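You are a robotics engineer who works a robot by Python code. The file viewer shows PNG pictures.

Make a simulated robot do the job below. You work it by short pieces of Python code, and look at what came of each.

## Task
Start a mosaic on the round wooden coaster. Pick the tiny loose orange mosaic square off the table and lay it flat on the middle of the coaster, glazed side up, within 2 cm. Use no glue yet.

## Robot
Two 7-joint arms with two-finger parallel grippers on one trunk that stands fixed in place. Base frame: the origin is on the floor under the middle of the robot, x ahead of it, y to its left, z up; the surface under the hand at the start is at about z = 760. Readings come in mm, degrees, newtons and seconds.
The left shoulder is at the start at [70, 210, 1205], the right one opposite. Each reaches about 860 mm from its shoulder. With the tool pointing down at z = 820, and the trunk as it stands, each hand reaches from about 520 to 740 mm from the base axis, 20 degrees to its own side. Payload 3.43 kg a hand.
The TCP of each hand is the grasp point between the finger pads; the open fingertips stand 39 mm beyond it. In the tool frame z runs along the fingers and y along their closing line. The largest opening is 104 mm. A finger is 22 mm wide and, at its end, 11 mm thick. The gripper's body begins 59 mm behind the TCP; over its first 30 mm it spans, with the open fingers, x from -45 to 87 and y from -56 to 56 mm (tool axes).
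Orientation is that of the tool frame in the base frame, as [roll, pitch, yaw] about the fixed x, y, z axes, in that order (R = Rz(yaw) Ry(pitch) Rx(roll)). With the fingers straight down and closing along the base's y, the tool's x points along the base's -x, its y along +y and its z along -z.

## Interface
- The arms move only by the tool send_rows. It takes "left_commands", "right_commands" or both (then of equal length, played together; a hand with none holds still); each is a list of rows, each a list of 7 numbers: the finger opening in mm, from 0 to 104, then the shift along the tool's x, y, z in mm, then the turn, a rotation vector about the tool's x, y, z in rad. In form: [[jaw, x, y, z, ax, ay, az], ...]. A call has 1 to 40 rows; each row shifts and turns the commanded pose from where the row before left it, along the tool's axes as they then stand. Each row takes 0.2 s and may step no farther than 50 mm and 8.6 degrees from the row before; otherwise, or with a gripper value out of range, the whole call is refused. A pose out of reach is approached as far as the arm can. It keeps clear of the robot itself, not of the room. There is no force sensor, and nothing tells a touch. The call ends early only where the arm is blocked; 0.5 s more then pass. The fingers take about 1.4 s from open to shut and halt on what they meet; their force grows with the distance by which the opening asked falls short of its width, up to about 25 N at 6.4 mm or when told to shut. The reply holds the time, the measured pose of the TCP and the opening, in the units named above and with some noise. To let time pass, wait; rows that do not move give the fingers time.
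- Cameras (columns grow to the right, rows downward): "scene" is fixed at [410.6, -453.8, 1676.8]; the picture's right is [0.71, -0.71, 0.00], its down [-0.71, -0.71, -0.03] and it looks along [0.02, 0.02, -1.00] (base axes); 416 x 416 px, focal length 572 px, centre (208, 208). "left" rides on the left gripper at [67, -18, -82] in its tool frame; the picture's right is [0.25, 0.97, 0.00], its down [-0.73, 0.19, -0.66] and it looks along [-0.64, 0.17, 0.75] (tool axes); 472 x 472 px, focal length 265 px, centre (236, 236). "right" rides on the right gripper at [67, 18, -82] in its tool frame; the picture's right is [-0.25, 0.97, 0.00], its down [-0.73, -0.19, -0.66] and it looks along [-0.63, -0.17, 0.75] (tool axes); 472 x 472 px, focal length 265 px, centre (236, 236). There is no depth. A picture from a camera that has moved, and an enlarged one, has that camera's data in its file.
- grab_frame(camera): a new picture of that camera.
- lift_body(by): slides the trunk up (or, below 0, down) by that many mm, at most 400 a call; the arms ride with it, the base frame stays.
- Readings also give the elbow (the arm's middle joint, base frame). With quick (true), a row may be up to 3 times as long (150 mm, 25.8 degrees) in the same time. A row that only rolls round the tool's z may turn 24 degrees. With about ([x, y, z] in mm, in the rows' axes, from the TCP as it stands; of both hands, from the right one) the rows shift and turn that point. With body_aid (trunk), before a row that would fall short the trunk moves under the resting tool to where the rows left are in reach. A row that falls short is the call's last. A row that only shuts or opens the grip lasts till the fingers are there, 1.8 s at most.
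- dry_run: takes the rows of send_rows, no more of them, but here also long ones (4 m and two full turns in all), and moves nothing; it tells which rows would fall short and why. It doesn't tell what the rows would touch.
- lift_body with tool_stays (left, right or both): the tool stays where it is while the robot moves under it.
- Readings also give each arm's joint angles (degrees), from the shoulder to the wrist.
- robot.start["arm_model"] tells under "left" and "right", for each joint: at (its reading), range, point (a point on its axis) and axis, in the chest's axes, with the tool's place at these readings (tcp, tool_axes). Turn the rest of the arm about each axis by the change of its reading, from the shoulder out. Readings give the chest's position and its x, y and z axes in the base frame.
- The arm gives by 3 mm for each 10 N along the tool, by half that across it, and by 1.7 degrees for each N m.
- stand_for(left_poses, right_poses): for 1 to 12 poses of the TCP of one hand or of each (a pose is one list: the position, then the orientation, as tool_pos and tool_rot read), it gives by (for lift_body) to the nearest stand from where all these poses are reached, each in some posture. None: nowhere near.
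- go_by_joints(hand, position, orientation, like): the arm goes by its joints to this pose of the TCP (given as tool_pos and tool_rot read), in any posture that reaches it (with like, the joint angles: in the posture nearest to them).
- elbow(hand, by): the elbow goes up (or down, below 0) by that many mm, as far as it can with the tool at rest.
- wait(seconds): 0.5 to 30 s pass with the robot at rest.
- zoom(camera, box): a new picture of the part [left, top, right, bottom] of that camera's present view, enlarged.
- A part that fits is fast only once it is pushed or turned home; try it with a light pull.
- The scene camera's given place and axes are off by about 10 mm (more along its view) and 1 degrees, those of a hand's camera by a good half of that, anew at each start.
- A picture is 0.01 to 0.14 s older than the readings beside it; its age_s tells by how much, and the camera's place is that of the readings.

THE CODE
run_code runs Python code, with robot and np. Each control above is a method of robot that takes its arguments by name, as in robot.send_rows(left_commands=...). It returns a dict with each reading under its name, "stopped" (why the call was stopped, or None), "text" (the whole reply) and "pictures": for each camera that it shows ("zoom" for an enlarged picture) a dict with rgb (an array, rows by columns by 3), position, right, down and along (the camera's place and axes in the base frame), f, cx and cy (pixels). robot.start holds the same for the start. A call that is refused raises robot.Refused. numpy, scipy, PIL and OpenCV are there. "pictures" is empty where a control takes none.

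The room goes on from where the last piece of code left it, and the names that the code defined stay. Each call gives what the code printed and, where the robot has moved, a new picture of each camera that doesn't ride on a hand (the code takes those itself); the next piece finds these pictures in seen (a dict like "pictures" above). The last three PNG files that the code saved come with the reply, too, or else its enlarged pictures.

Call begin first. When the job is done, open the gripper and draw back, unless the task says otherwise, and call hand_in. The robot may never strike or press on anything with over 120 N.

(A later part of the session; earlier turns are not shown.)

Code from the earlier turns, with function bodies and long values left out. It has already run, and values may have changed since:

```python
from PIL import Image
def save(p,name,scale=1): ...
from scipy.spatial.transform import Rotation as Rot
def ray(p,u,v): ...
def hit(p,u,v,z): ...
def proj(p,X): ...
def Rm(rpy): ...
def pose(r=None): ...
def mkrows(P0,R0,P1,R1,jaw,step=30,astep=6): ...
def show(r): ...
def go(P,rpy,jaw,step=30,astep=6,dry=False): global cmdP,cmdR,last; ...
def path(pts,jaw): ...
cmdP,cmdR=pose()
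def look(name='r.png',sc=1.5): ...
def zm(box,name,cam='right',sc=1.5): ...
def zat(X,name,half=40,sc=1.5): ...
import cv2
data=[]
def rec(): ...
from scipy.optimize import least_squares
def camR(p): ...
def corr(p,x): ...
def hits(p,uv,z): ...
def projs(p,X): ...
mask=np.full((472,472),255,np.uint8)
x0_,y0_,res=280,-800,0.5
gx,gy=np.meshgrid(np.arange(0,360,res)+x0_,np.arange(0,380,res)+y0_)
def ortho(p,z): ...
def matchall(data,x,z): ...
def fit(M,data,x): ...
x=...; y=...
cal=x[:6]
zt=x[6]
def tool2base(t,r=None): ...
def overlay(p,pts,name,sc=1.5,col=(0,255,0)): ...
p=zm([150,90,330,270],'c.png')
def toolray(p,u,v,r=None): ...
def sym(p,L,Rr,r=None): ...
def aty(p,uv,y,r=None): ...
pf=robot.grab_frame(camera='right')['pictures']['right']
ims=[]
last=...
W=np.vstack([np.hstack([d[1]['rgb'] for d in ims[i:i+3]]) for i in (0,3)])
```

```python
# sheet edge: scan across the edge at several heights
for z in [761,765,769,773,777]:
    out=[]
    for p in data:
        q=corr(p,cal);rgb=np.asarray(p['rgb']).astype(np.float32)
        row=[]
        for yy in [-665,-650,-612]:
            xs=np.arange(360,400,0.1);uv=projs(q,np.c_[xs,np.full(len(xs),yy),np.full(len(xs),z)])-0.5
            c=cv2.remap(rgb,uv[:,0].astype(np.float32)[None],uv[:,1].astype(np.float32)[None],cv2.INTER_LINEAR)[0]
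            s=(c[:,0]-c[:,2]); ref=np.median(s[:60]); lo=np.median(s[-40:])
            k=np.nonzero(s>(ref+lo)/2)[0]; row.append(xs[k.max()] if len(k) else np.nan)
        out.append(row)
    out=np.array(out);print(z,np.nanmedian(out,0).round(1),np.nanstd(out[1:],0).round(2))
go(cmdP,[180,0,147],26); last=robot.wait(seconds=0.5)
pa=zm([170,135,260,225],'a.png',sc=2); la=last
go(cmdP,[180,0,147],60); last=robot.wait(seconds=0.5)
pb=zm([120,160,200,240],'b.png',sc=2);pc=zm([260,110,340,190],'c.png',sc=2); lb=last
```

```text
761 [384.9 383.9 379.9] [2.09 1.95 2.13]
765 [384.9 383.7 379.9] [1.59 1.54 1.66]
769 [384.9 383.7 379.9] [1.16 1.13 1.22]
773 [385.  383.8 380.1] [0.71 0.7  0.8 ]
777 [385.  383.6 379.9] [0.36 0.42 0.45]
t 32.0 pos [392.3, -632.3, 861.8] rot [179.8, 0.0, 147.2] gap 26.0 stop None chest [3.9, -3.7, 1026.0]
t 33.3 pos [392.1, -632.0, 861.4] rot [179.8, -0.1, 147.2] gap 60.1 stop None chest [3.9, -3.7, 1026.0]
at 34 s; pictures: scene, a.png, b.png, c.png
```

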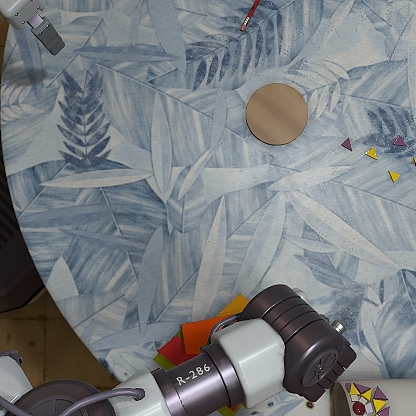

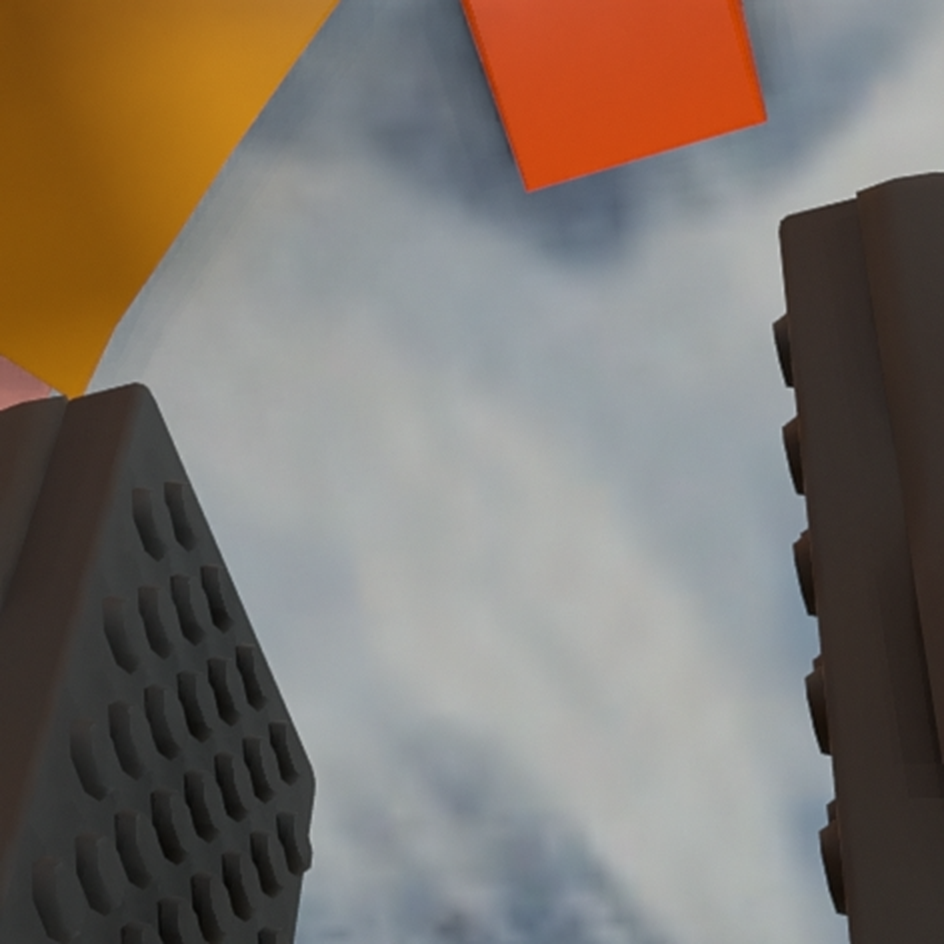

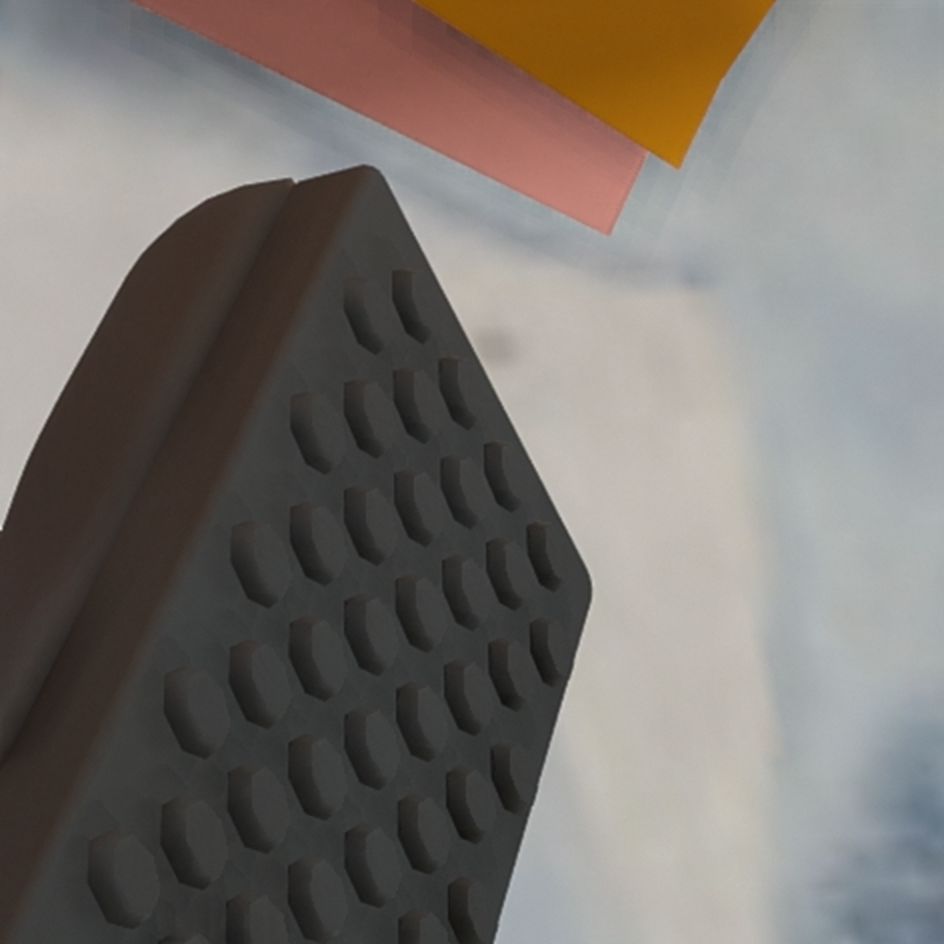

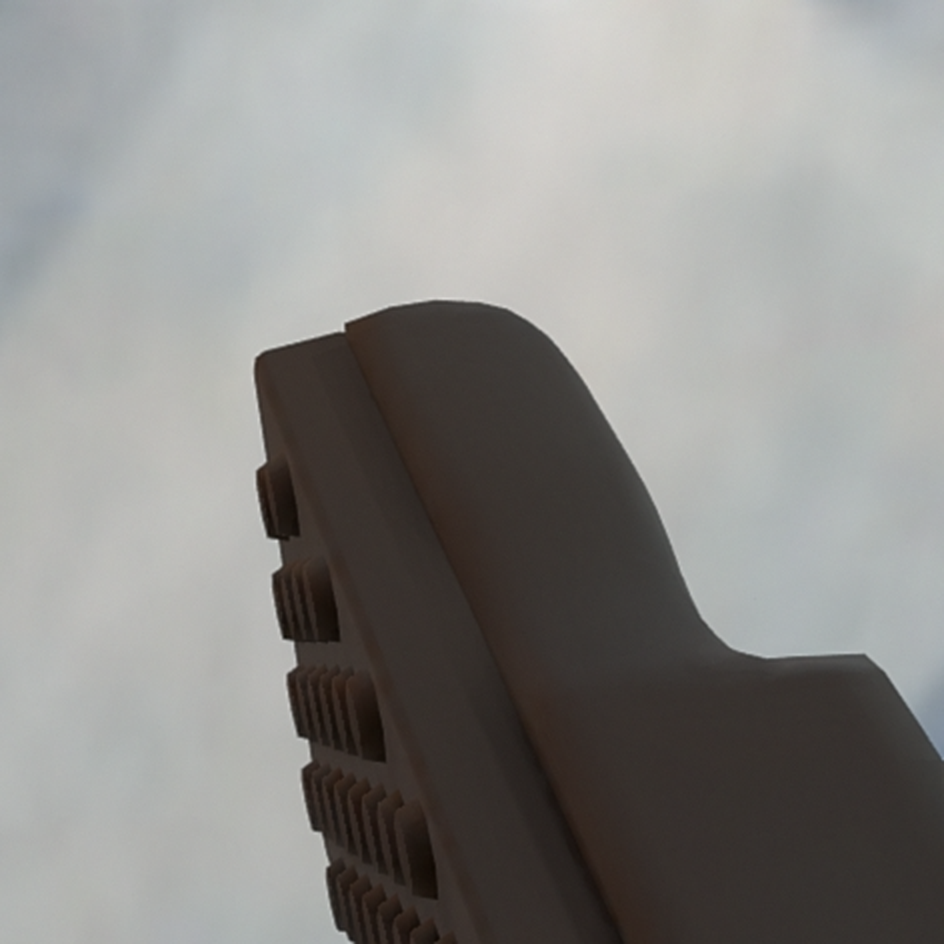

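```python
def atx(p,uv,x,r=None):
    o,d=toolray(p,*uv,r);return (o+d*(x-o[0])/d[0]).round(1)
def sep(pL,L,pR,Rr,w,r):
    o,d1=toolray(pL,*L,r);o2,d2=toolray(pR,*Rr,r)
    def f(s):
        a=o+s[0]*d1;b=o2+s[1]*d2;return [a[0]-b[0],a[2]-b[2],b[1]-a[1]-w]
    s=least_squares(f,[140,140]);return (o+s.x[0]*d1).round(1),(o2+s.x[1]*d2).round(1)
print('26',sep(pa,(146/2,380/2),pa,(778/2,217/2),27.6,la))
print('60',sep(pb,(376/2,163/2),pc,(253/2,355/2),61.7,lb))
for uv in [(253,355),(345,325),(440,300),(530,320),(640,480),(720,640),(770,658),(865,655),(944,760)]:
    print(uv,atx(pc,np.array(uv)/2,12.5,lb),atx(pc,np.array(uv)/2,13.5,lb))
print('far',aty(pb,(594/2,585/2),-27.4,lb),aty(pa,(316/2,780/2),-10.4,la))
for z in [775,777,779,781,783,785]:
    out=[]
    for p in data:
        q=corr(p,cal);rgb=np.asarray(p['rgb']).astype(np.float32)
        row=[]
        for yy in [-675,-665,-655,-645,-635,-612]:
            xs=np.arange(360,400,0.1);uv=projs(q,np.c_[xs,np.full(len(xs),yy),np.full(len(xs),z)])-0.5
            c=cv2.remap(rgb,uv[:,0].astype(np.float32)[None],uv[:,1].astype(np.float32)[None],cv2.INTER_LINEAR)[0]
            s=(c[:,0]-c[:,2]); ref=np.median(s[:60])
            k=np.nonzero(s<ref/2)[0]; row.append(xs[k.min()] if len(k) else np.nan)
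        out.append(row)
    out=np.array(out)[1:];print(z,np.nanmedian(out,0).round(1),np.nanstd(out,0).round(2))
```

```text
26 (array([ 10.8, -12.3,  24.1]), array([10.9, 15.3, 24.1]))
60 (array([ 10.8, -29.3,  30.4]), array([10.9, 32.4, 30.4]))
(253, 355) [12.5 32.  26.5] [13.5 31.8 24.1]
(345, 325) [12.5 35.4 27. ] [13.5 35.1 24.6]
(440, 300) [12.5 38.8 27. ] [13.5 38.5 24.6]
(530, 320) [12.5 41.2 23.4] [13.5 40.8 21.1]
(640, 480) [12.5 41.7  9.6] [13.5 41.2  7.6]
(720, 640) [12.5 41.3 -1.4] [13.5 40.9 -3.2]
(770, 658) [12.5 42.2 -3.1] [13.5 41.8 -4.8]
(865, 655) [12.5 44.5 -4.1] [13.5 44.1 -5.8]
(944, 760) [ 12.5  44.8 -10.4] [ 13.5  44.3 -11.9]
far [ -7.9 -27.4  26.2] [ -6.6 -10.4  17.9]
775 [385.4 385.1 384.  383.2 382.9 380. ] [0.51 0.47 0.56 0.47 0.53 0.5 ]
777 [385.6 385.  384.  383.2 382.6 379.8] [0.7  0.35 0.4  0.41 0.41 0.37]
779 [386.1 384.9 384.1 383.2 382.5 379.7] [0.84 0.35 0.38 0.45 0.41 0.37]
781 [385.2 385.  383.9 383.1 382.4 379.7] [1.42 0.52 0.43 0.55 0.51 0.49]
783 [383.3 385.2 383.8 383.  382.4 379.8] [4.54 0.73 0.59 0.69 0.67 0.67]
785 [379.9 385.5 384.1 383.2 382.5 380. ] [6.44 0.93 0.77 0.85 0.86 0.89]
at 34 s; pictures: none, as the robot has not moved
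```

```python
print(last['right_joint angles'],last['right_elbow'])
for yaw in [147,165,180,200]:
    rows=path([([406,-637,783],[180,0,148.5]),([406,-637,850],[180,0,148.5]),([620,-405,850],[180,0,yaw]),([620,-405,788],[180,0,yaw])],24)
    print(yaw,len(rows),robot.dry_run(right_commands=rows)['text'])
```

```text
[-26.7, 123.5, -3.5, 75.4, -63.5, 37.1, 124.6] [182.7, -508.6, 1186.4]
147 13 right hand would fall short: row 11 (row 11: joint 1, 2 at its end (1 is at the shoulder); short by 29.0 mm and 0.0 degrees; another posture of the arm reaches the last pose; with body_aid the robot looks for a place from which the rows are in reach)
165 13 right hand would fall short: row 11 (row 11: joint 1, 2 at its end (1 is at the shoulder); short by 29.0 mm and 1.0 degrees; another posture of the arm reaches the last pose; with body_aid the robot looks for a place from which the rows are in reach)
180 13 right hand would fall short: row 11 (row 11: joint 1, 2 at its end (1 is at the shoulder); short by 29.0 mm and 3.0 degrees; another posture of the arm reaches the last pose; with body_aid the robot looks for a place from which the rows are in reach)
200 13 right hand would fall short: row 11 (row 11: joint 1, 2 at its end (1 is at the shoulder); short by 29.0 mm and 5.0 degrees; another posture of the arm reaches the last pose; with body_aid the robot looks for a place from which the rows are in reach)
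at 34 s; pictures: scene
```

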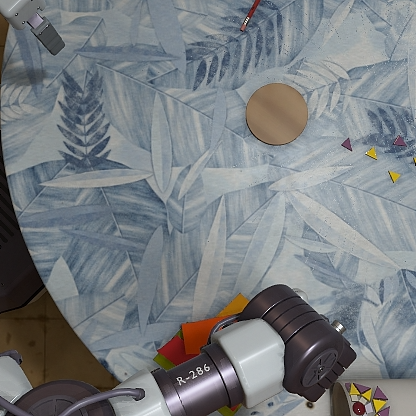

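```python
last=robot.elbow(hand='right',by=-80); show(last); print(last['right_joint angles'],last['right_elbow'])
for yaw in [147,180]:
    rows=path([([406,-637,783],[180,0,148.5]),([406,-637,850],[180,0,148.5]),([620,-405,850],[180,0,yaw]),([620,-405,788],[180,0,yaw])],24)
    print(yaw,len(rows),robot.dry_run(right_commands=rows)['text'])
```

```text
t 34.9 pos [393.2, -632.7, 861.1] rot [179.7, 0.0, 147.2] gap 60.1 stop None chest [3.8, -3.3, 1024.9]
[-32.6, 114.8, 19.6, 68.6, -83.0, 25.0, 114.3] [179.4, -527.0, 1145.6]
147 13 right hand would fall short: row 11 (row 11: joint 1, 2 at its end (1 is at the shoulder); short by 29.0 mm and 0.0 degrees; another posture of the arm reaches the last pose; with body_aid the robot looks for a place from which the rows are in reach)
180 13 right hand would fall short: row 11 (row 11: joint 1, 2 at its end (1 is at the shoulder); short by 29.0 mm and 3.0 degrees; another posture of the arm reaches the last pose; with body_aid the robot looks for a place from which the rows are in reach)
at 35 s; pictures: scene
```

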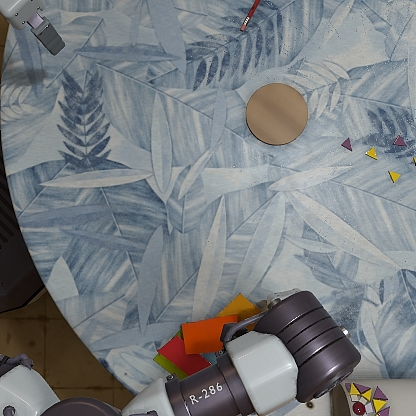

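```python
AM=robot.start['arm_model']['right'];at=np.array(AM['at']);rng_=np.array(AM['range']);pt=np.array(AM['point']);ax=np.array(AM['axis']);ax/=np.linalg.norm(ax,axis=1)[:,None]
def fk(q,chest):
    R=np.eye(3);t=np.zeros(3);pts=[]
    for i in range(7):
        pts.append(R@pt[i]+t)
        Ri=Rot.from_rotvec(ax[i]*np.radians(q[i]-at[i])).as_matrix()
        t=t+R@(pt[i]-Ri@pt[i]);R=R@Ri
    C=np.array(last['chest axes']).T
    return chest+C@(R@AM['tcp']+t),C@R@np.array(AM['tool_axes']).T,chest+np.array(pts)@C.T
ch=np.array(last['chest position'])
print(fk(last['right_joint angles'],ch)[0])
def ik(P,rpy,q0,ch):
    Rt=Rm(rpy);mid=rng_.mean(1);hw=(rng_[:,1]-rng_[:,0])/2
    def f(q):
        p,R,_=fk(q,ch);return np.r_[p-P,300*Rot.from_matrix(Rt.T@R).as_rotvec(),2*((q-mid)/hw)**4]
    s=least_squares(f,np.clip(q0,rng_[:,0]+1,rng_[:,1]-1),bounds=(rng_[:,0],rng_[:,1]),max_nfev=60)
    return s.x,np.linalg.norm(s.fun[:6])
rs=np.random.RandomState(0)
for P,rpy in [([406,-637,783],[180,0,148.5]),([620,-405,790],[180,0,180])]:
    sols=[]
    for k in range(14):
        q,e=ik(np.array(P),rpy,rs.uniform(rng_[:,0],rng_[:,1]),ch)
        if e<1 and all(np.abs(q-s).max()>10 for s in sols): sols.append(q);print(P,q.round(0),'margin',np.minimum(q-rng_[:,0],rng_[:,1]-q).min().round(0),'elbow',fk(q,ch)[2][3].round(0))
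```

```text
[ 389.39658833 -631.09174731  863.47835832]
[406, -637, 783] [132.  40. 141.  79.  11.  42. 166.] margin 6.0 elbow [ 282. -451. 1181.]
[406, -637, 783] [ -61.  147.  -57.   74.   47.   36. -172.] margin 0.0 elbow [ 326. -425. 1149.]
[406, -637, 783] [-42. 121.   2.  72. -53.  34. 128.] margin 24.0 elbow [ 213. -515. 1140.]
[406, -637, 783] [ 109.   31.  110.   68.   68.   26. -159.] margin 13.0 elbow [ 348. -416. 1112.]
[620, -405, 790] [ 104.    9.  126.   46.   71.   36. -147.] margin 13.0 elbow [ 411. -290. 1092.]
[620, -405, 790] [ 105.   29. -134.   45.  -73.   35.  106.] margin 11.0 elbow [ 386. -363. 1089.]
at 35 s; pictures: none, as the robot has not moved
```

```python
for dz in [0,-50,-100,-150]:
    c=ch+[0,0,dz]
    for P,rpy in [([406,-637,783],[180,0,148.5]),([620,-405,790],[180,0,165]),([620,-405,850],[180,0,165])]:
        for q0 in [[-50,130,0,60,-50,40,128],[109,25,115,60,60,30,-150]]:
            q,e=ik(np.array(P),rpy,np.array(q0,float),c)
            print(dz,P,q.round(0),'err',round(e,1),'margin',np.minimum(q-rng_[:,0],rng_[:,1]-q).min().round(0),'elbow',fk(q,c)[2][3].round(0))
```

```text
0 [406, -637, 783] [-42. 121.   2.  72. -53.  34. 128.] err 0.0 margin 24.0 elbow [ 213. -516. 1140.]
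0 [406, -637, 783] [ 109.   31.  110.   68.   68.   26. -159.] err 0.0 margin 13.0 elbow [ 348. -416. 1112.]
0 [620, -405, 790] [-66. 147.  34.  63. -57.  35. 137.] err 18.4 margin 0.0 elbow [ 361. -389. 1127.]
0 [620, -405, 790] [ 105.    9.  127.   48.   69.   37. -134.] err 0.0 margin 15.0 elbow [ 411. -289. 1096.]
0 [620, -405, 850] [-66. 147.  48.  54. -76.  32. 123.] err 16.6 margin 0.0 elbow [ 362. -385. 1132.]
0 [620, -405, 850] [ 112.   10.  132.   48.   69.   46. -134.] err 0.0 margin 15.0 elbow [ 398. -296. 1136.]
-50 [406, -637, 783] [-35. 124.  -2.  72. -57.  38. 126.] err 0.0 margin 23.0 elbow [ 209. -505. 1119.]
-50 [406, -637, 783] [ 117.   30.  108.   69.   68.   33. -160.] err 0.0 margin 12.0 elbow [ 336. -412. 1100.]
-50 [620, -405, 790] [-66. 147.  45.  56. -73.  33. 125.] err 16.1 margin 0.0 elbow [ 362. -385. 1081.]
-50 [620, -405, 790] [ 111.   10.  131.   48.   69.   45. -134.] err 0.0 margin 15.0 elbow [ 400. -294. 1080.]
-50 [620, -405, 850] [-63. 147.  52.  52. -84.  30. 119.] err 24.2 margin 0.0 elbow [ 355. -383. 1100.]
-50 [620, -405, 850] [ 118.   13.  138.   46.   68.   56. -133.] err 0.0 margin 9.0 elbow [ 384. -308. 1114.]
-100 [406, -637, 783] [-31. 129.  -6.  70. -59.  44. 124.] err 0.0 margin 18.0 elbow [ 209. -489. 1097.]
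-100 [406, -637, 783] [ 125.   30.  108.   67.   68.   41. -159.] err 0.0 margin 13.0 elbow [ 318. -411. 1084.]
-100 [620, -405, 790] [-64. 147.  53.  51. -84.  30. 118.] err 21.9 margin 0.0 elbow [ 358. -383. 1044.]
-100 [620, -405, 790] [ 117.   12.  137.   47.   68.   54. -134.] err 0.0 margin 10.0 elbow [ 387. -305. 1059.]
-100 [620, -405, 850] [-56. 147.  48.  55. -84.  34. 120.] err 37.5 margin 0.0 elbow [ 339. -385. 1082.]
-100 [620, -405, 850] [ 123.   16.  147.   43.   64.   68. -133.] err 0.6 margin 0.0 elbow [ 368. -323. 1085.]
-150 [406, -637, 783] [-29. 134. -10.  67. -61.  52. 121.] err 0.0 margin 13.0 elbow [ 214. -470. 1072.]
-150 [406, -637, 783] [ 132.   30.  108.   64.   68.   50. -157.] err 0.0 margin 15.0 elbow [ 295. -413. 1063.]
-150 [620, -405, 790] [-57. 147.  49.  54. -84.  34. 119.] err 34.5 margin 0.0 elbow [ 342. -384. 1026.]
-150 [620, -405, 790] [ 122.   15.  146.   44.   64.   66. -134.] err 0.1 margin 1.0 elbow [ 371. -320. 1033.]
-150 [620, -405, 850] [-50. 147.  45.  57. -84.  37. 120.] err 54.1 margin 0.0 elbow [ 320. -386. 1059.]
-150 [620, -405, 850] [ 128.   15.  147.   45.   64.   71. -134.] err 14.1 margin 0.0 elbow [ 352. -318. 1064.]
at 35 s; pictures: none, as the robot has not moved
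```

```python
qn=np.array(last['right_joint angles'])
for P,rpy in [([420,-600,950],[180,0,150]),([450,-520,950],[180,0,160]),([480,-520,1000],[180,0,165]),([420,-600,900],[180,0,150])]:
    qa,ea=ik(np.array(P),rpy,qn,ch);qb,eb=ik(np.array(P),rpy,np.array([115,25,115,60,60,40,-150.]),ch)
    T=[fk(qa+(qb-qa)*s,ch) for s in np.linspace(0,1,21)]
    tp=np.array([t[0] for t in T]);el=np.array([t[2][3] for t in T])
    print(P,qa.round(0),round(ea,1),qb.round(0),round(eb,1),'tcp min',tp.min(0).round(0),'max',tp.max(0).round(0),'elbow',el.min(0).round(0),el.max(0).round(0))
```

```text
[420, -600, 950] [-27. 136.  -6.  72. -64.  50. 124.] 0.0 [ 133.   23.  108.   71.   67.   49. -157.] 0.0 tcp min [-137. -782.  871.] max [ 515. -534. 1480.] elbow [  63. -566. 1000.] [ 317. -377. 1238.]
[450, -520, 950] [-26. 137.   7.  83. -66.  44. 127.] 0.0 [ 131.   10.  109.   82.   68.   43. -165.] 0.0 tcp min [-122. -751.  863.] max [ 522. -458. 1480.] elbow [  66. -566.  981.] [ 357. -303. 1247.]
[480, -520, 1000] [-32. 146.   3.  69. -68.  57. 115.] 0.0 [ 137.   15.  118.   68.   69.   56. -158.] 0.0 tcp min [-149. -771.  858.] max [ 523. -483. 1495.] elbow [  51. -566.  996.] [ 333. -331. 1265.]
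[420, -600, 900] [-29. 131.  -2.  76. -61.  43. 127.] 0.0 [ 126.   23.  107.   74.   67.   40. -160.] 0.0 tcp min [-120. -791.  842.] max [ 534. -536. 1473.] elbow [  75. -566.  985.] [ 336. -375. 1213.]
at 35 s; pictures: none, as the robot has not moved
```

```python
go([440,-540,990],[180,0,155],60,dry=True)
r=go([440,-540,990],[180,0,155],60); print(r['right_joint angles'])
qb,eb=ik(np.array([440,-540,990]),[180,0,155],np.array([130,15,112,70,65,50,-157.]),np.array(r['chest position']));print(qb.round(0),eb)
try:
    last=robot.go_by_joints(hand='right',position=[440,-540,990],orientation=[180,0,155],like=[float(v) for v in qb.round(1)]);print(last['text'])
except robot.Refused as e: print('refused',e)
```

```text
every row is in reach
t 36.7 pos [437.2, -540.8, 993.2] rot [-179.8, 0.1, 154.8] gap 60.1 stop None chest [3.5, -1.7, 1025.8]
[-23.7, 138.5, 6.0, 75.9, -75.8, 48.0, 121.1]
[ 137.   15.  110.   76.   68.   52. -158.] 0.014893424789555312
refused it found no way there; nothing moved
at 37 s; pictures: scene
```

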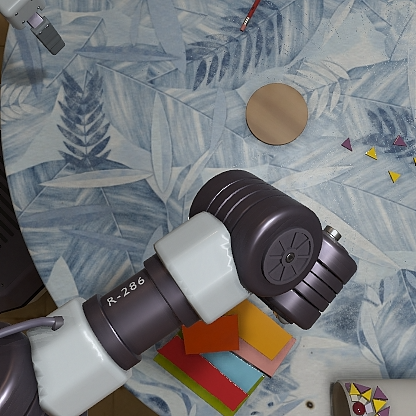

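```python
def mg(q): return np.minimum(q-rng_[:,0],rng_[:,1]-q).min().round(0)
for dz in [0,50,100,150]:
    c=ch+[0,0,dz]
    for P,rpy in [([406,-637,783],[180,0,148.5]),([406,-637,840],[180,0,148.5]),([620,-405,790],[180,0,165]),([620,-405,850],[180,0,165])]:
        q,e=ik(np.array(P),rpy,np.array([115,45,-135,60,-70,30,110.]),c)
        print('A',dz,P,q.round(0),'err',round(e,1),'margin',mg(q))
for tilt in [-5,-8,-12,8]:
    q,e=ik(np.array([620,-405,790]),[180,tilt,165],np.array([-50,130,0,60,-50,40,128.]),ch)
    print('tilt',tilt,q.round(0),round(e,1),mg(q),Rm([180,tilt,165])[:,2].round(2))
```

```text
A 0 [406, -637, 783] [ 121.   70. -135.   62.  -81.   16.  111.] err 0.0 margin 3.0
A 0 [406, -637, 840] [ 134.   66. -147.   61.  -84.   22.  110.] err 3.0 margin 0.0
A 0 [620, -405, 790] [ 105.   29. -133.   45.  -73.   34.  121.] err 0.0 margin 11.0
A 0 [620, -405, 850] [ 112.   26. -142.   44.  -75.   43.  120.] err 0.1 margin 5.0
A 50 [406, -637, 783] [ 108.   72. -125.   62.  -77.   13.  111.] err 0.0 margin 7.0
A 50 [406, -637, 840] [ 123.   70. -136.   62.  -82.   16.  110.] err 0.0 margin 2.0
A 50 [620, -405, 790] [  98.   30. -128.   42.  -71.   29.  120.] err 0.0 margin 13.0
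A 50 [620, -405, 850] [ 106.   29. -135.   45.  -73.   36.  121.] err 0.0 margin 11.0
A 100 [406, -637, 783] [  93.   71. -115.   59.  -71.   12.  111.] err 0.0 margin 13.0
A 100 [406, -637, 840] [ 110.   72. -126.   62.  -77.   14.  111.] err 0.0 margin 7.0
A 100 [620, -405, 790] [  91.   28. -124.   36.  -69.   27.  118.] err 0.0 margin 15.0
A 100 [620, -405, 850] [ 100.   30. -129.   43.  -72.   30.  120.] err 0.0 margin 12.0
A 150 [406, -637, 783] [  80.   69. -107.   54.  -66.   12.  110.] err 0.0 margin 18.0
A 150 [406, -637, 840] [  95.   72. -117.   59.  -72.   12.  111.] err 0.0 margin 12.0
A 150 [620, -405, 790] [  84.   25. -126.   27.  -65.   30.  116.] err 0.1 margin 19.0
A 150 [620, -405, 850] [  92.   29. -124.   38.  -70.   27.  118.] err 0.0 margin 14.0
tilt -5 [-66. 147.  34.  63. -59.  39. 135.] 34.3 0.0 [-0.08  0.02 -1.  ]
tilt -8 [-66. 147.  34.  62. -60.  40. 134.] 43.9 0.0 [-0.13  0.04 -0.99]
tilt -12 [-66. 147.  33.  62. -61.  43. 133.] 57.0 0.0 [-0.2   0.05 -0.98]
tilt 8 [-66. 145.  37.  67. -55.  26. 140.] 0.1 0.0 [ 0.13 -0.04 -0.99]
at 37 s; pictures: none, as the robot has not moved
```

```python
last=robot.lift_body(by=250);show(last)
cmdP,cmdR=pose()
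r=go([410,-630,1020],[180,0,150],60); print(r['right_joint angles'],r['right_elbow'])
ch=np.array(r['chest position']);qa=np.array(r['right_joint angles'])
qb,eb=ik(np.array([410,-630,1020]),[180,0,150],np.array([110,70,-125,60,-75,14,110.]),ch);print(qb.round(0),eb)
T=[fk(qa+(qb-qa)*s,ch) for s in np.linspace(0,1,11)]
for t in T: print(t[0].round(0),t[1][:,2].round(2),t[2][3].round(0))
```

```text
t 40.4 pos [438.0, -541.0, 1241.7] rot [-179.8, 0.1, 154.8] gap 60.1 stop None chest [4.4, -3.5, 1275.0]
t 42.9 pos [411.2, -629.9, 1020.9] rot [179.8, -0.3, 150.0] gap 60.1 stop None chest [4.0, -3.6, 1275.1]
[-42.7, 118.6, 6.5, 73.6, -56.2, 30.6, 125.9] [209.6, -521.7, 1381.6]
[ 118.   71. -132.   64.  -80.   15.  111.] 0.030077552973511678
[ 408. -628. 1026.] [ 0.  0. -1.] [ 210. -520. 1382.]
[ 354. -679. 1045.] [ 0.04 -0.03 -1.  ] [ 160. -537. 1387.]
[ 303. -705. 1037.] [ 0.05 -0.02 -1.  ] [ 117. -550. 1374.]
[ 267. -709. 1009.] [ 0.06  0.03 -1.  ] [  88. -559. 1348.]
[ 252. -695.  972.] [ 0.07  0.1  -0.99] [  76. -564. 1316.]
[ 258. -671.  939.] [ 0.06  0.17 -0.98] [  80. -566. 1285.]
[ 282. -644.  917.] [ 0.05  0.22 -0.98] [  99. -565. 1263.]
[ 316. -622.  913.] [ 0.03  0.23 -0.97] [ 127. -562. 1254.]
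[ 353. -610.  929.] [ 0.01  0.2  -0.98] [ 158. -555. 1261.]
[ 386. -613.  964.] [-0.01  0.12 -0.99] [ 185. -548. 1285.]
[ 410. -630. 1020.] [ 0. -0. -1.] [ 202. -538. 1322.]
at 43 s; pictures: scene
```

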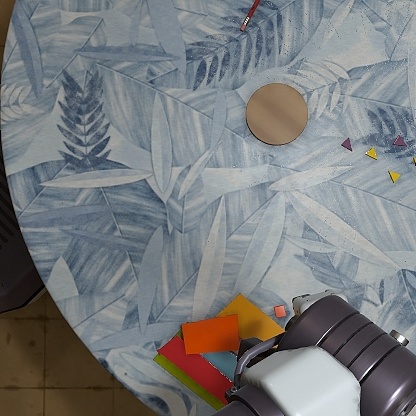

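```python
def ikfix(P,rpy,q0,ch,fix,wp=0.05):
    Rt=Rm(rpy);mid=rng_.mean(1);hw=(rng_[:,1]-rng_[:,0])/2
    def f(q):
        p,R,_=fk(q,ch);return np.r_[wp*(p-P)*[1,1,3],300*Rot.from_matrix(Rt.T@R).as_rotvec(),3*((q-mid)/hw)**6,[10*(q[i]-v) for i,v in fix.items()]]
    s=least_squares(f,np.clip(q0,rng_[:,0]+1,rng_[:,1]-1),bounds=(rng_[:,0],rng_[:,1]));return s.x
WP=[];q=qa.copy()
for j1,j2 in [(-40,105),(-20,95),(15,91),(50,88),(80,82),(105,74)]:
    q=ikfix(np.array([400,-630,1020]),[180,0,150],q,ch,{0:j1,1:j2});WP.append(q);p,R,pts=fk(q,ch);print(q.round(0),p.round(0),R[:,2].round(2),pts[3].round(0),mg(q))
prev=qa
for q in WP:
    tp=np.array([fk(prev+(q-prev)*s,ch)[0] for s in np.linspace(0,1,11)]);print(tp.min(0).round(0),tp.max(0).round(0));prev=q
```

```text
[-40. 105.  24.  78. -76.  15. 117.] [ 372. -623. 1018.] [ 0. -0. -1.] [ 158. -550. 1337.] 8.0
[-20.  95.  14.  85. -84.   5. 117.] [ 331. -615. 1006.] [ 0. -0. -1.] [ 111. -563. 1301.] 0.0
[ 15.  91. -21.  86. -84.   1. 115.] [ 318. -616.  981.] [ 0. -0. -1.] [  99. -566. 1278.] 0.0
[ 50.  88. -56.  82. -84.  -0. 113.] [ 328. -619.  966.] [ 0. -0. -1.] [ 110. -564. 1264.] 0.0
[ 80.  82. -86.  72. -84.   0. 110.] [ 364. -626.  966.] [ 0. -0. -1.] [ 149. -558. 1264.] 0.0
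[ 105.   74. -113.   62.  -84.    8.  108.] [ 402. -633. 1002.] [ 0. -0. -1.] [ 194. -544. 1296.] 0.0
[ 372. -628. 1018.] [ 408. -623. 1026.]
[ 331. -624. 1006.] [ 372. -615. 1018.]
[ 318. -619.  981.] [ 331. -615. 1006.]
[ 318. -619.  966.] [ 328. -616.  981.]
[ 328. -626.  960.] [ 364. -619.  966.]
[ 364. -633.  966.] [ 402. -623. 1002.]
at 43 s; pictures: none, as the robot has not moved
```

```python
for q in WP:
    q=q.copy();q[4]=max(q[4],-77)
    p,R,_=fk(q,ch);rpy=Rot.from_matrix(R).as_euler('xyz',degrees=True)
    try:
        last=robot.go_by_joints(hand='right',position=[float(v) for v in p],orientation=[float(v) for v in rpy],like=[float(v) for v in q])
    except robot.Refused as e:
        print('refused',q.round(0),e);break
    show(last);print(q.round(0),last['right_joint angles'])
    if last['stopped'] or np.abs(np.array(last['right_joint angles'])-q).max()>25: break
cmdP,cmdR=pose()
```

```text
t 44.5 pos [372.9, -623.7, 1019.1] rot [179.9, 0.3, 149.8] gap 60.1 stop None chest [3.1, -4.2, 1271.7]
[-40. 105.  24.  78. -76.  15. 117.] [-35.3, 105.2, 19.4, 79.4, -75.3, 15.0, 118.6]
t 45.8 pos [365.5, -617.4, 1007.0] rot [177.0, 6.2, 150.7] gap 60.1 stop None chest [4.3, -3.4, 1277.5]
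[-20.  95.  14.  85. -77.   5. 117.] [-20.1, 93.8, 15.8, 85.5, -78.9, 3.7, 116.5]
t 47.7 pos [352.9, -619.2, 984.1] rot [177.1, 6.6, 150.0] gap 60.1 stop None chest [5.1, -4.1, 1271.1]
[ 15.  91. -21.  86. -77.   1. 115.] [11.9, 93.5, -19.7, 88.0, -75.0, 3.1, 117.6]
t 49.8 pos [361.3, -625.5, 969.1] rot [177.1, 6.7, 150.0] gap 60.1 stop None chest [3.7, -3.4, 1273.5]
[ 50.  88. -56.  82. -77.  -0. 113.] [28.2, 88.4, -32.5, 83.0, -78.1, -1.0, 113.6]
t 52.1 pos [396.8, -631.6, 968.8] rot [177.4, 6.5, 149.8] gap 60.1 stop None chest [4.0, -3.5, 1273.0]
[ 80.  82. -86.  72. -77.   0. 110.] [69.9, 82.5, -72.3, 73.3, -79.9, -1.8, 110.1]
t 54.0 pos [435.0, -639.5, 1004.4] rot [177.7, 6.6, 151.1] gap 60.1 stop None chest [3.6, -3.8, 1275.5]
[ 105.   74. -113.   62.  -77.    8.  108.] [103.0, 75.2, -108.9, 63.4, -78.6, 6.0, 107.5]
at 54 s; pictures: scene
```

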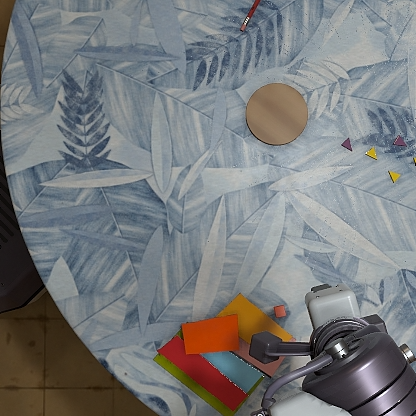

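```python
r=go([420,-630,980],[180,0,148.5],60);print(r['right_joint angles'])
last=robot.lift_body(by=-125);show(last)
cmdP,cmdR=pose()
for yaw in [148.5,170]:
    rows=path([([406,-637,830],[180,0,148.5]),([406,-637,783],[180,0,148.5]),([406,-637,840],[180,0,148.5]),([620,-405,840],[180,0,yaw]),([620,-405,788],[180,0,yaw])],24)
    print(yaw,len(rows),robot.dry_run(right_commands=rows)['text'])
```

```text
t 55.3 pos [419.9, -631.0, 981.4] rot [180.0, 0.1, 148.3] gap 60.1 stop None chest [5.4, -4.4, 1273.9]
[101.0, 71.6, -113.2, 60.5, -80.3, 9.2, 110.7]
t 57.4 pos [418.7, -628.8, 856.0] rot [180.0, 0.1, 148.3] gap 60.1 stop None chest [2.5, -2.5, 1150.2]
148.5 13 every row is in reach
170 13 every row is in reach
at 57 s; pictures: scene
```

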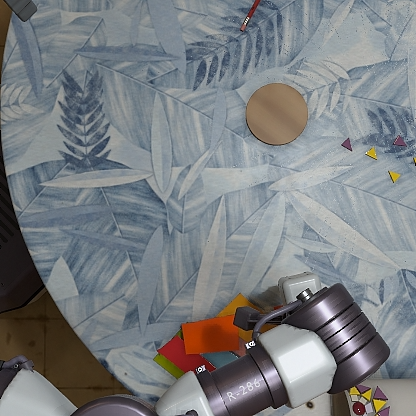

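```python
cd=[]
for P,rpy in [([560,-440,870],[180,0,165]),([600,-380,860],[180,0,165]),([618,-410,850],[180,0,165])]:
    rows=mkrows(cmdP,cmdR,np.array(P,float),Rm(rpy),104)
    t=robot.dry_run(right_commands=rows)['text']
    if not t.startswith('every'): print('skip',P,rpy,t);continue
    r=go(P,rpy,104);print(r['right_joint angles']); last=robot.wait(seconds=0.5); cd.append(robot.grab_frame(camera='right')['pictures']['right'])
Image.fromarray(np.hstack([d['rgb'] for d in cd]).astype(np.uint8)).save('w.png')
```

```text
t 59.6 pos [560.9, -440.8, 866.3] rot [-179.6, -0.4, 165.0] gap 103.8 stop None chest [4.7, -2.2, 1145.2]
[103.7, 45.7, -122.1, 66.4, -73.5, 17.3, 125.4]
t 61.2 pos [602.2, -380.9, 857.8] rot [-179.7, -0.3, 165.0] gap 103.8 stop None chest [4.6, -2.2, 1145.2]
[99.9, 35.5, -119.9, 58.2, -73.5, 19.1, 128.4]
t 62.5 pos [620.3, -409.6, 848.1] rot [-179.7, -0.4, 165.1] gap 103.8 stop None chest [4.7, -2.3, 1145.2]
[96.9, 30.8, -125.1, 42.5, -72.1, 26.7, 119.1]
at 63 s; pictures: scene, w.png
```

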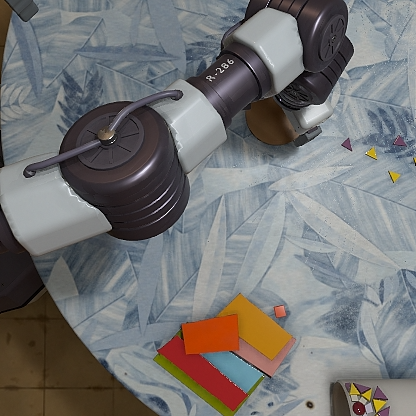

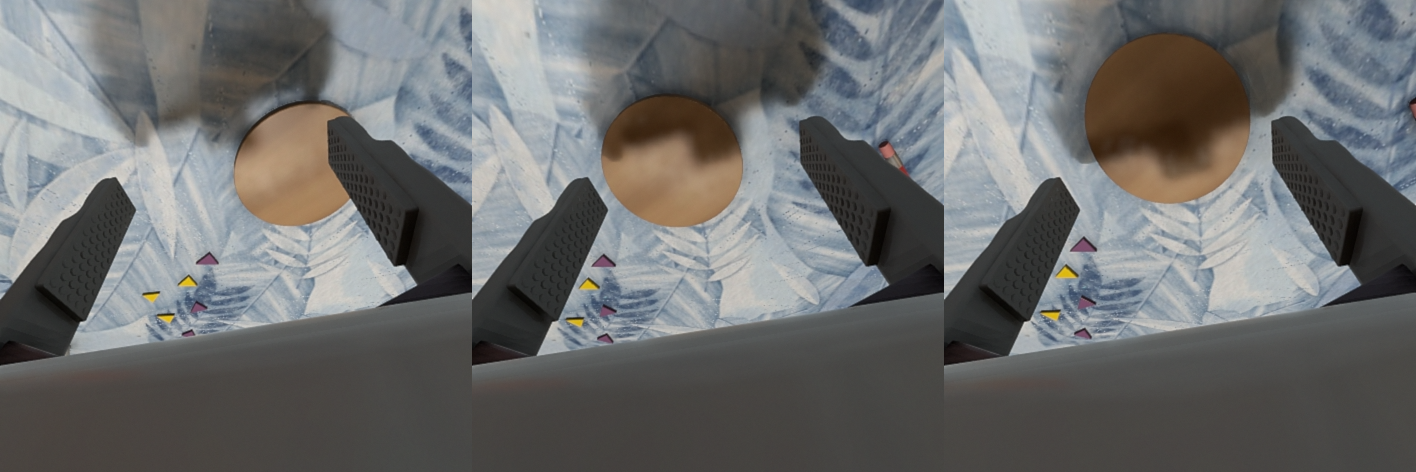

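```python
def rim(p,c=(619,-407),z=767):
    q=corr(p,cal);rgb=np.asarray(p['rgb']).astype(np.float32);out=[]
    for a in np.radians(np.arange(0,360,5)):
        rr=np.arange(35,65,0.1);uv=projs(q,np.c_[c[0]+rr*np.cos(a),c[1]+rr*np.sin(a),np.full(len(rr),z)])
        if uv.min()<1 or uv.max()>470 or mask[uv[:,1].astype(int),uv[:,0].astype(int)].min()==0: continue
        cc=cv2.remap(rgb,(uv[:,0]-.5).astype(np.float32)[None],(uv[:,1]-.5).astype(np.float32)[None],cv2.INTER_LINEAR)[0]
        s=cc[:,0]-cc[:,2];k=np.argmin(np.convolve(np.gradient(s),np.ones(7),'same'));out.append(uv[k])
    return np.array(out)
RM=[rim(p) for p in cd]
def f(y): return np.concatenate([np.linalg.norm(hits(corr(p,cal),uv,y[2])[:,:2]-y[:2],axis=1)-y[3] for p,uv in zip(cd,RM)])
s=least_squares(f,[619,-407,767,50],loss='soft_l1',f_scale=0.3);print(s.x,np.median(abs(s.fun)));coa=s.x
# thickness from the side face
zz=zm([140,20,310,190],'a.png')
q=corr(cd[0],cal);im=cv2.resize(np.asarray(cd[0]['rgb']).astype(np.uint8)[80:240,210:370],None,fx=6,fy=6,interpolation=cv2.INTER_CUBIC)
a=np.radians(np.arange(0,360,6))
for z,col in [(coa[2],(0,255,0)),(761,(255,0,0))]:
    for u,v in projs(q,np.c_[coa[0]+coa[3]*np.cos(a),coa[1]+coa[3]*np.sin(a),np.full(len(a),z)]): cv2.circle(im,(int((u-210)*6),int((v-80)*6)),2,col,-1)
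Image.fromarray(im).save('a.png')
```

```text
[ 618.10590309 -406.25836444  769.07982674   49.97538274] 0.2650853248078846
at 63 s; pictures: a.png
```

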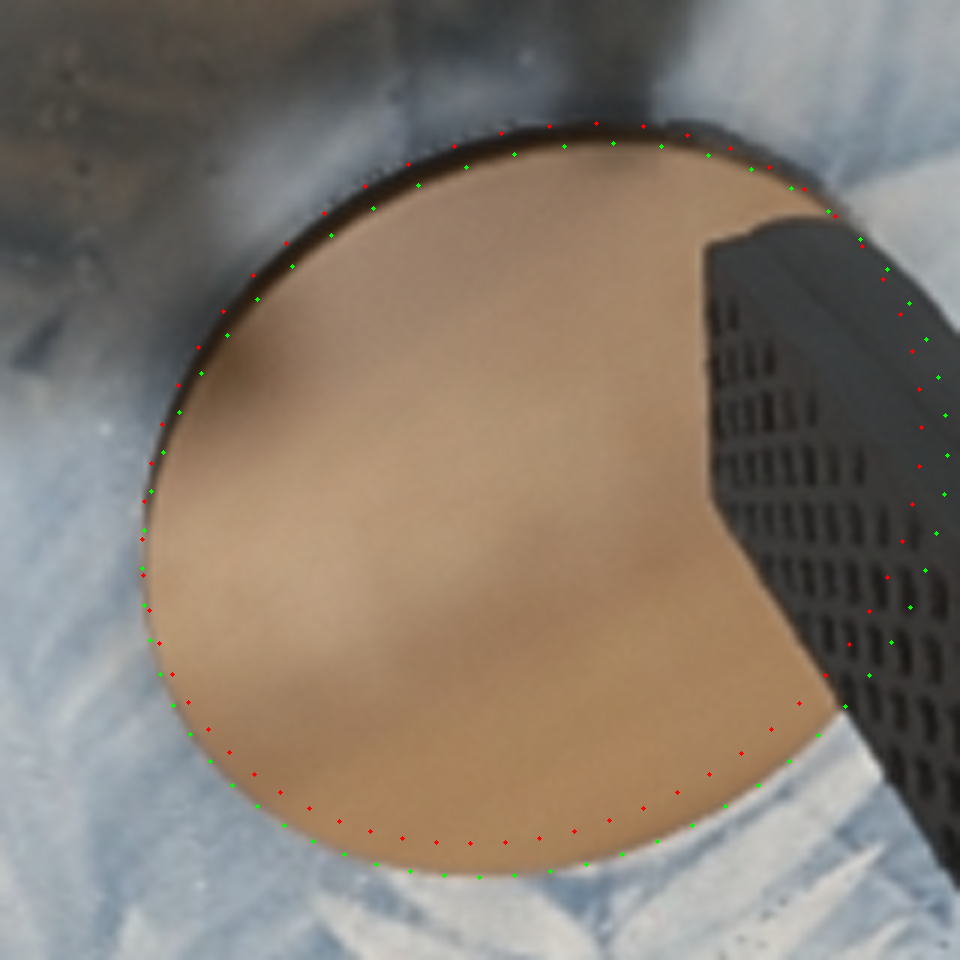

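```python
go([410,-637,855],[180,0,148.5],24)
go([407,-638,825],[180,0,148.5],24,step=15)
def meas(n=3):
    global last
    Ps=[];Rs=[]
    for i in range(n):
        last=robot.wait(seconds=0.5);P,R=pose();Ps.append(P);Rs.append(R)
    print('meas',np.mean(Ps,0).round(2),np.std(Ps,0).round(2),Rot.from_matrix(Rs).mean().as_euler('xyz',degrees=True).round(2),last['right_finger_gap'],last['right_joint angles'])
    return np.mean(Ps,0)
meas()
def tile_rect(p,z=764.5,guess=(400,-633.7)):
    q=corr(p,cal);rgb=np.asarray(p['rgb']).astype(int);u,v=proj(q,[*guess,z])
    m=((rgb[...,0]>rgb[...,2]+40)&(rgb[...,0]>1.9*rgb[...,1])).astype(np.uint8)
    m=cv2.morphologyEx(m,cv2.MORPH_OPEN,np.ones((3,3),np.uint8))
    n,l,st,ce=cv2.connectedComponentsWithStats(m)
    k=1+np.argmin(np.linalg.norm(ce[1:]-[u,v],axis=1))
    vv,uu=np.nonzero(l==k);X=hits(q,np.c_[uu+.5,vv+.5],z)
    return cv2.minAreaRect(X[:,:2].astype(np.float32))
def foot(g,z):
    # outline of both fingertips, dropped vertically to height z
    pts=[]
    for sg in(-1,1):
        for a in np.linspace(-10.5,11.5,8):
            for b in (0,11): pts.append(tool2base([a,1.5+sg*(g/2+b),24.1+0.185*(g-26)]))
    pts=np.array(pts);pts[:,2]=z;return pts
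def view(name='a.png',box=(150,110,290,250),g=24):
    p=robot.zoom(camera='right',box=list(box))['pictures']['zoom']
    im=cv2.resize(np.asarray(p['rgb']).astype(np.uint8),None,fx=2,fy=2,interpolation=cv2.INTER_CUBIC)
    q=corr(p,cal)
    for X in foot(g,761): u,v=proj(q,X)*2;cv2.circle(im,(int(u),int(v)),2,(0,255,0),-1)
    for X in foot(g,779)[:16]: u,v=proj(q,X)*2;cv2.circle(im,(int(u),int(v)),2,(0,255,255),-1)
    Image.fromarray(im).save(name);return p
p=view();print(tile_rect(p))
```

```text
t 65.9 pos [410.8, -639.0, 854.0] rot [179.9, 0.1, 148.5] gap 24.3 stop None chest [4.6, -3.0, 1149.9]
t 67.0 pos [408.1, -639.3, 823.1] rot [-180.0, 0.0, 148.6] gap 24.3 stop None chest [4.4, -3.2, 1149.9]
meas [ 407.97 -639.3   823.1 ] [0.05 0.   0.  ] [-1.7993e+02  3.0000e-02  1.4847e+02] 24.3 [103.0, 71.8, -125.6, 61.9, -70.9, 14.1, 112.8]
((398.96258544921875, -633.065185546875), (18.143497467041016, 17.176294326782227), 58.68941116333008)
at 68 s; pictures: scene, a.png
```

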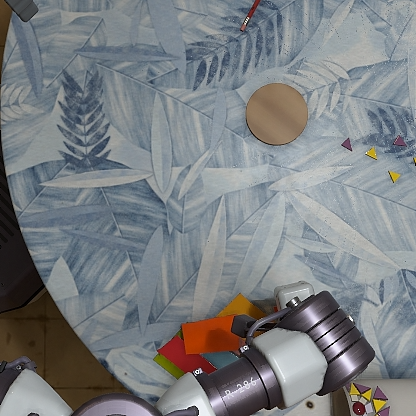

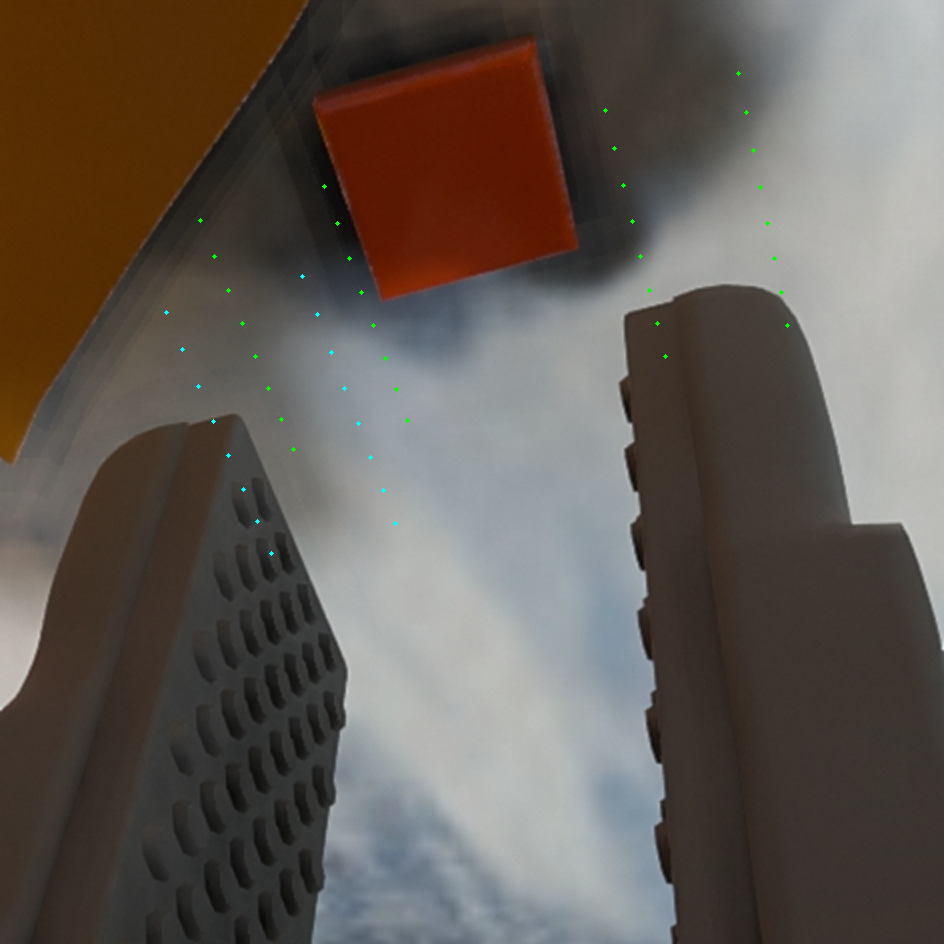

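```python
RPY=[180,0,148.5]
go(cmdP+[-2.7,1.7,-15],RPY,24,step=8)
m=meas(2)
p=view(box=(160,120,290,250));tr=tile_rect(p);print(tr)
def rel(tr,z=764.5):
    P,R=pose();return (R.T@(np.array([*tr[0],z])-P)-[0.5,1.5,0]).round(1)
print(rel(tr))
```

```text
t 69.9 pos [405.0, -638.2, 808.9] rot [-179.9, 0.0, 148.4] gap 24.3 stop None chest [4.3, -3.3, 1149.9]
meas [ 404.9  -638.15  809.  ] [0.   0.05 0.  ] [-1.7990e+02  5.0000e-02  1.4845e+02] 24.3 [100.1, 71.8, -125.0, 62.4, -68.4, 14.1, 113.9]
((399.777587890625, -634.1073608398438), (18.125179290771484, 17.248619079589844), 58.541358947753906)
[ 6.1 -0.6 44.5]
at 71 s; pictures: scene, a.png
```

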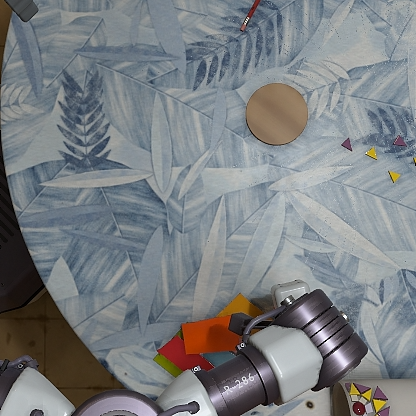

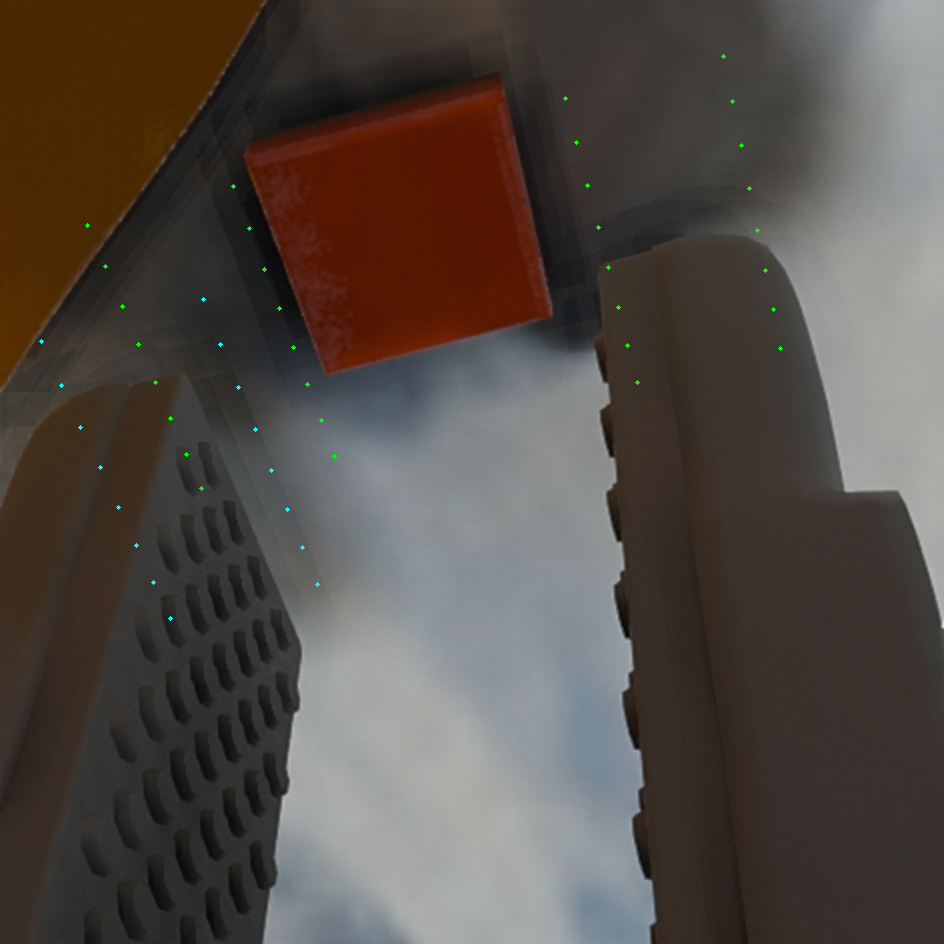

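```python
go(cmdP+[1.0,0.1,-3],RPY,24,step=4)
go(cmdP+[0,0,-13],RPY,24,step=4)
m=meas(2);print(cmdP)
p=view(box=(150,125,290,265));tr=tile_rect(p);print(tr,rel(tr))
```

```text
t 71.3 pos [407.8, -637.6, 806.4] rot [179.9, 0.1, 148.6] gap 24.3 stop None chest [4.4, -3.2, 1149.9]
t 72.5 pos [407.2, -637.9, 792.6] rot [-180.0, 0.1, 148.6] gap 24.3 stop None chest [4.4, -3.3, 1149.9]
meas [ 407.  -637.9  792.9] [0. 0. 0.] [1.800e+02 5.000e-02 1.485e+02] 24.3 [97.0, 71.1, -124.7, 61.6, -65.7, 14.8, 114.6]
[ 405.3 -636.2  794. ]
((399.5209655761719, -633.9884033203125), (18.311721801757812, 17.450538635253906), 58.54383087158203) [ 7.9 -2.  28.4]
at 74 s; pictures: scene, a.png
```

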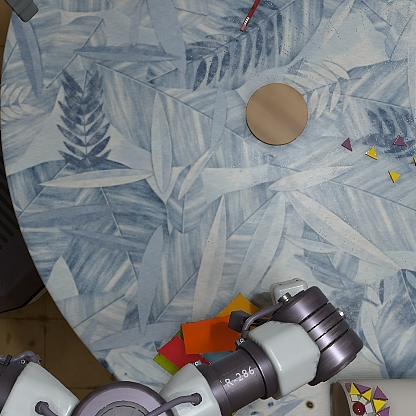

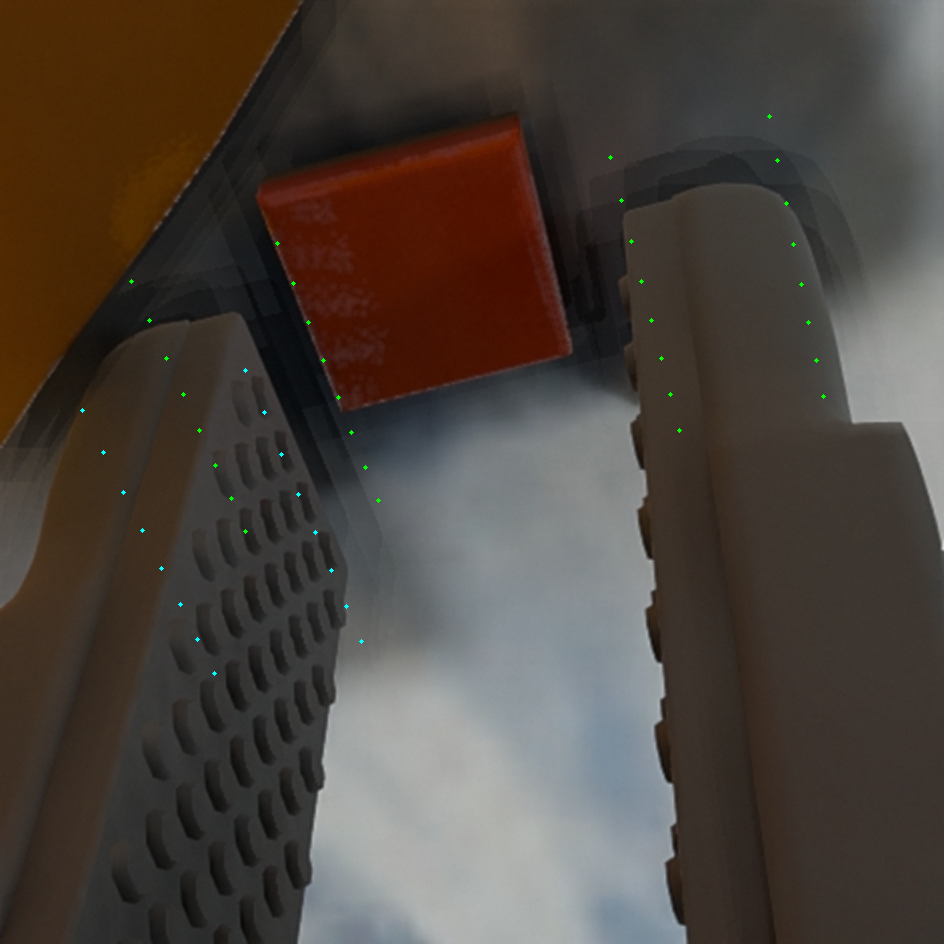

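```python
go(cmdP+[-1.0,-0.6,-2.5],RPY,24,step=3)
p=view(box=(150,125,290,265));tr=tile_rect(p);print(tr,rel(tr))
if abs(rel(tr)[1])<2.2:
    go(cmdP+[0,0,-4],RPY,24,step=2)
    m=meas(2);print(cmdP)
    p=view(box=(150,125,290,265));tr=tile_rect(p);print(tr,rel(tr))
```

```text
t 74.1 pos [404.2, -638.0, 790.6] rot [-179.9, 0.0, 148.4] gap 24.3 stop None chest [4.3, -3.3, 1149.9]
((398.8735656738281, -632.3277587890625), (18.22928810119629, 17.48417091369629), 58.85719680786133) [ 7.   0.6 26.1]
t 74.9 pos [405.5, -638.3, 786.8] rot [-180.0, -0.1, 148.5] gap 24.3 stop None chest [4.4, -3.3, 1149.9]
meas [ 405.35 -638.2   786.9 ] [0.05 0.   0.  ] [-179.85    0.    148.4 ] 24.3 [95.7, 71.0, -124.5, 61.3, -64.6, 15.0, 114.7]
[ 404.3 -636.8  787.5]
((398.8411560058594, -633.4625244140625), (18.08980941772461, 17.349519729614258), 58.46609878540039) [ 7.5 -0.8 22.4]
at 76 s; pictures: scene, a.png
```

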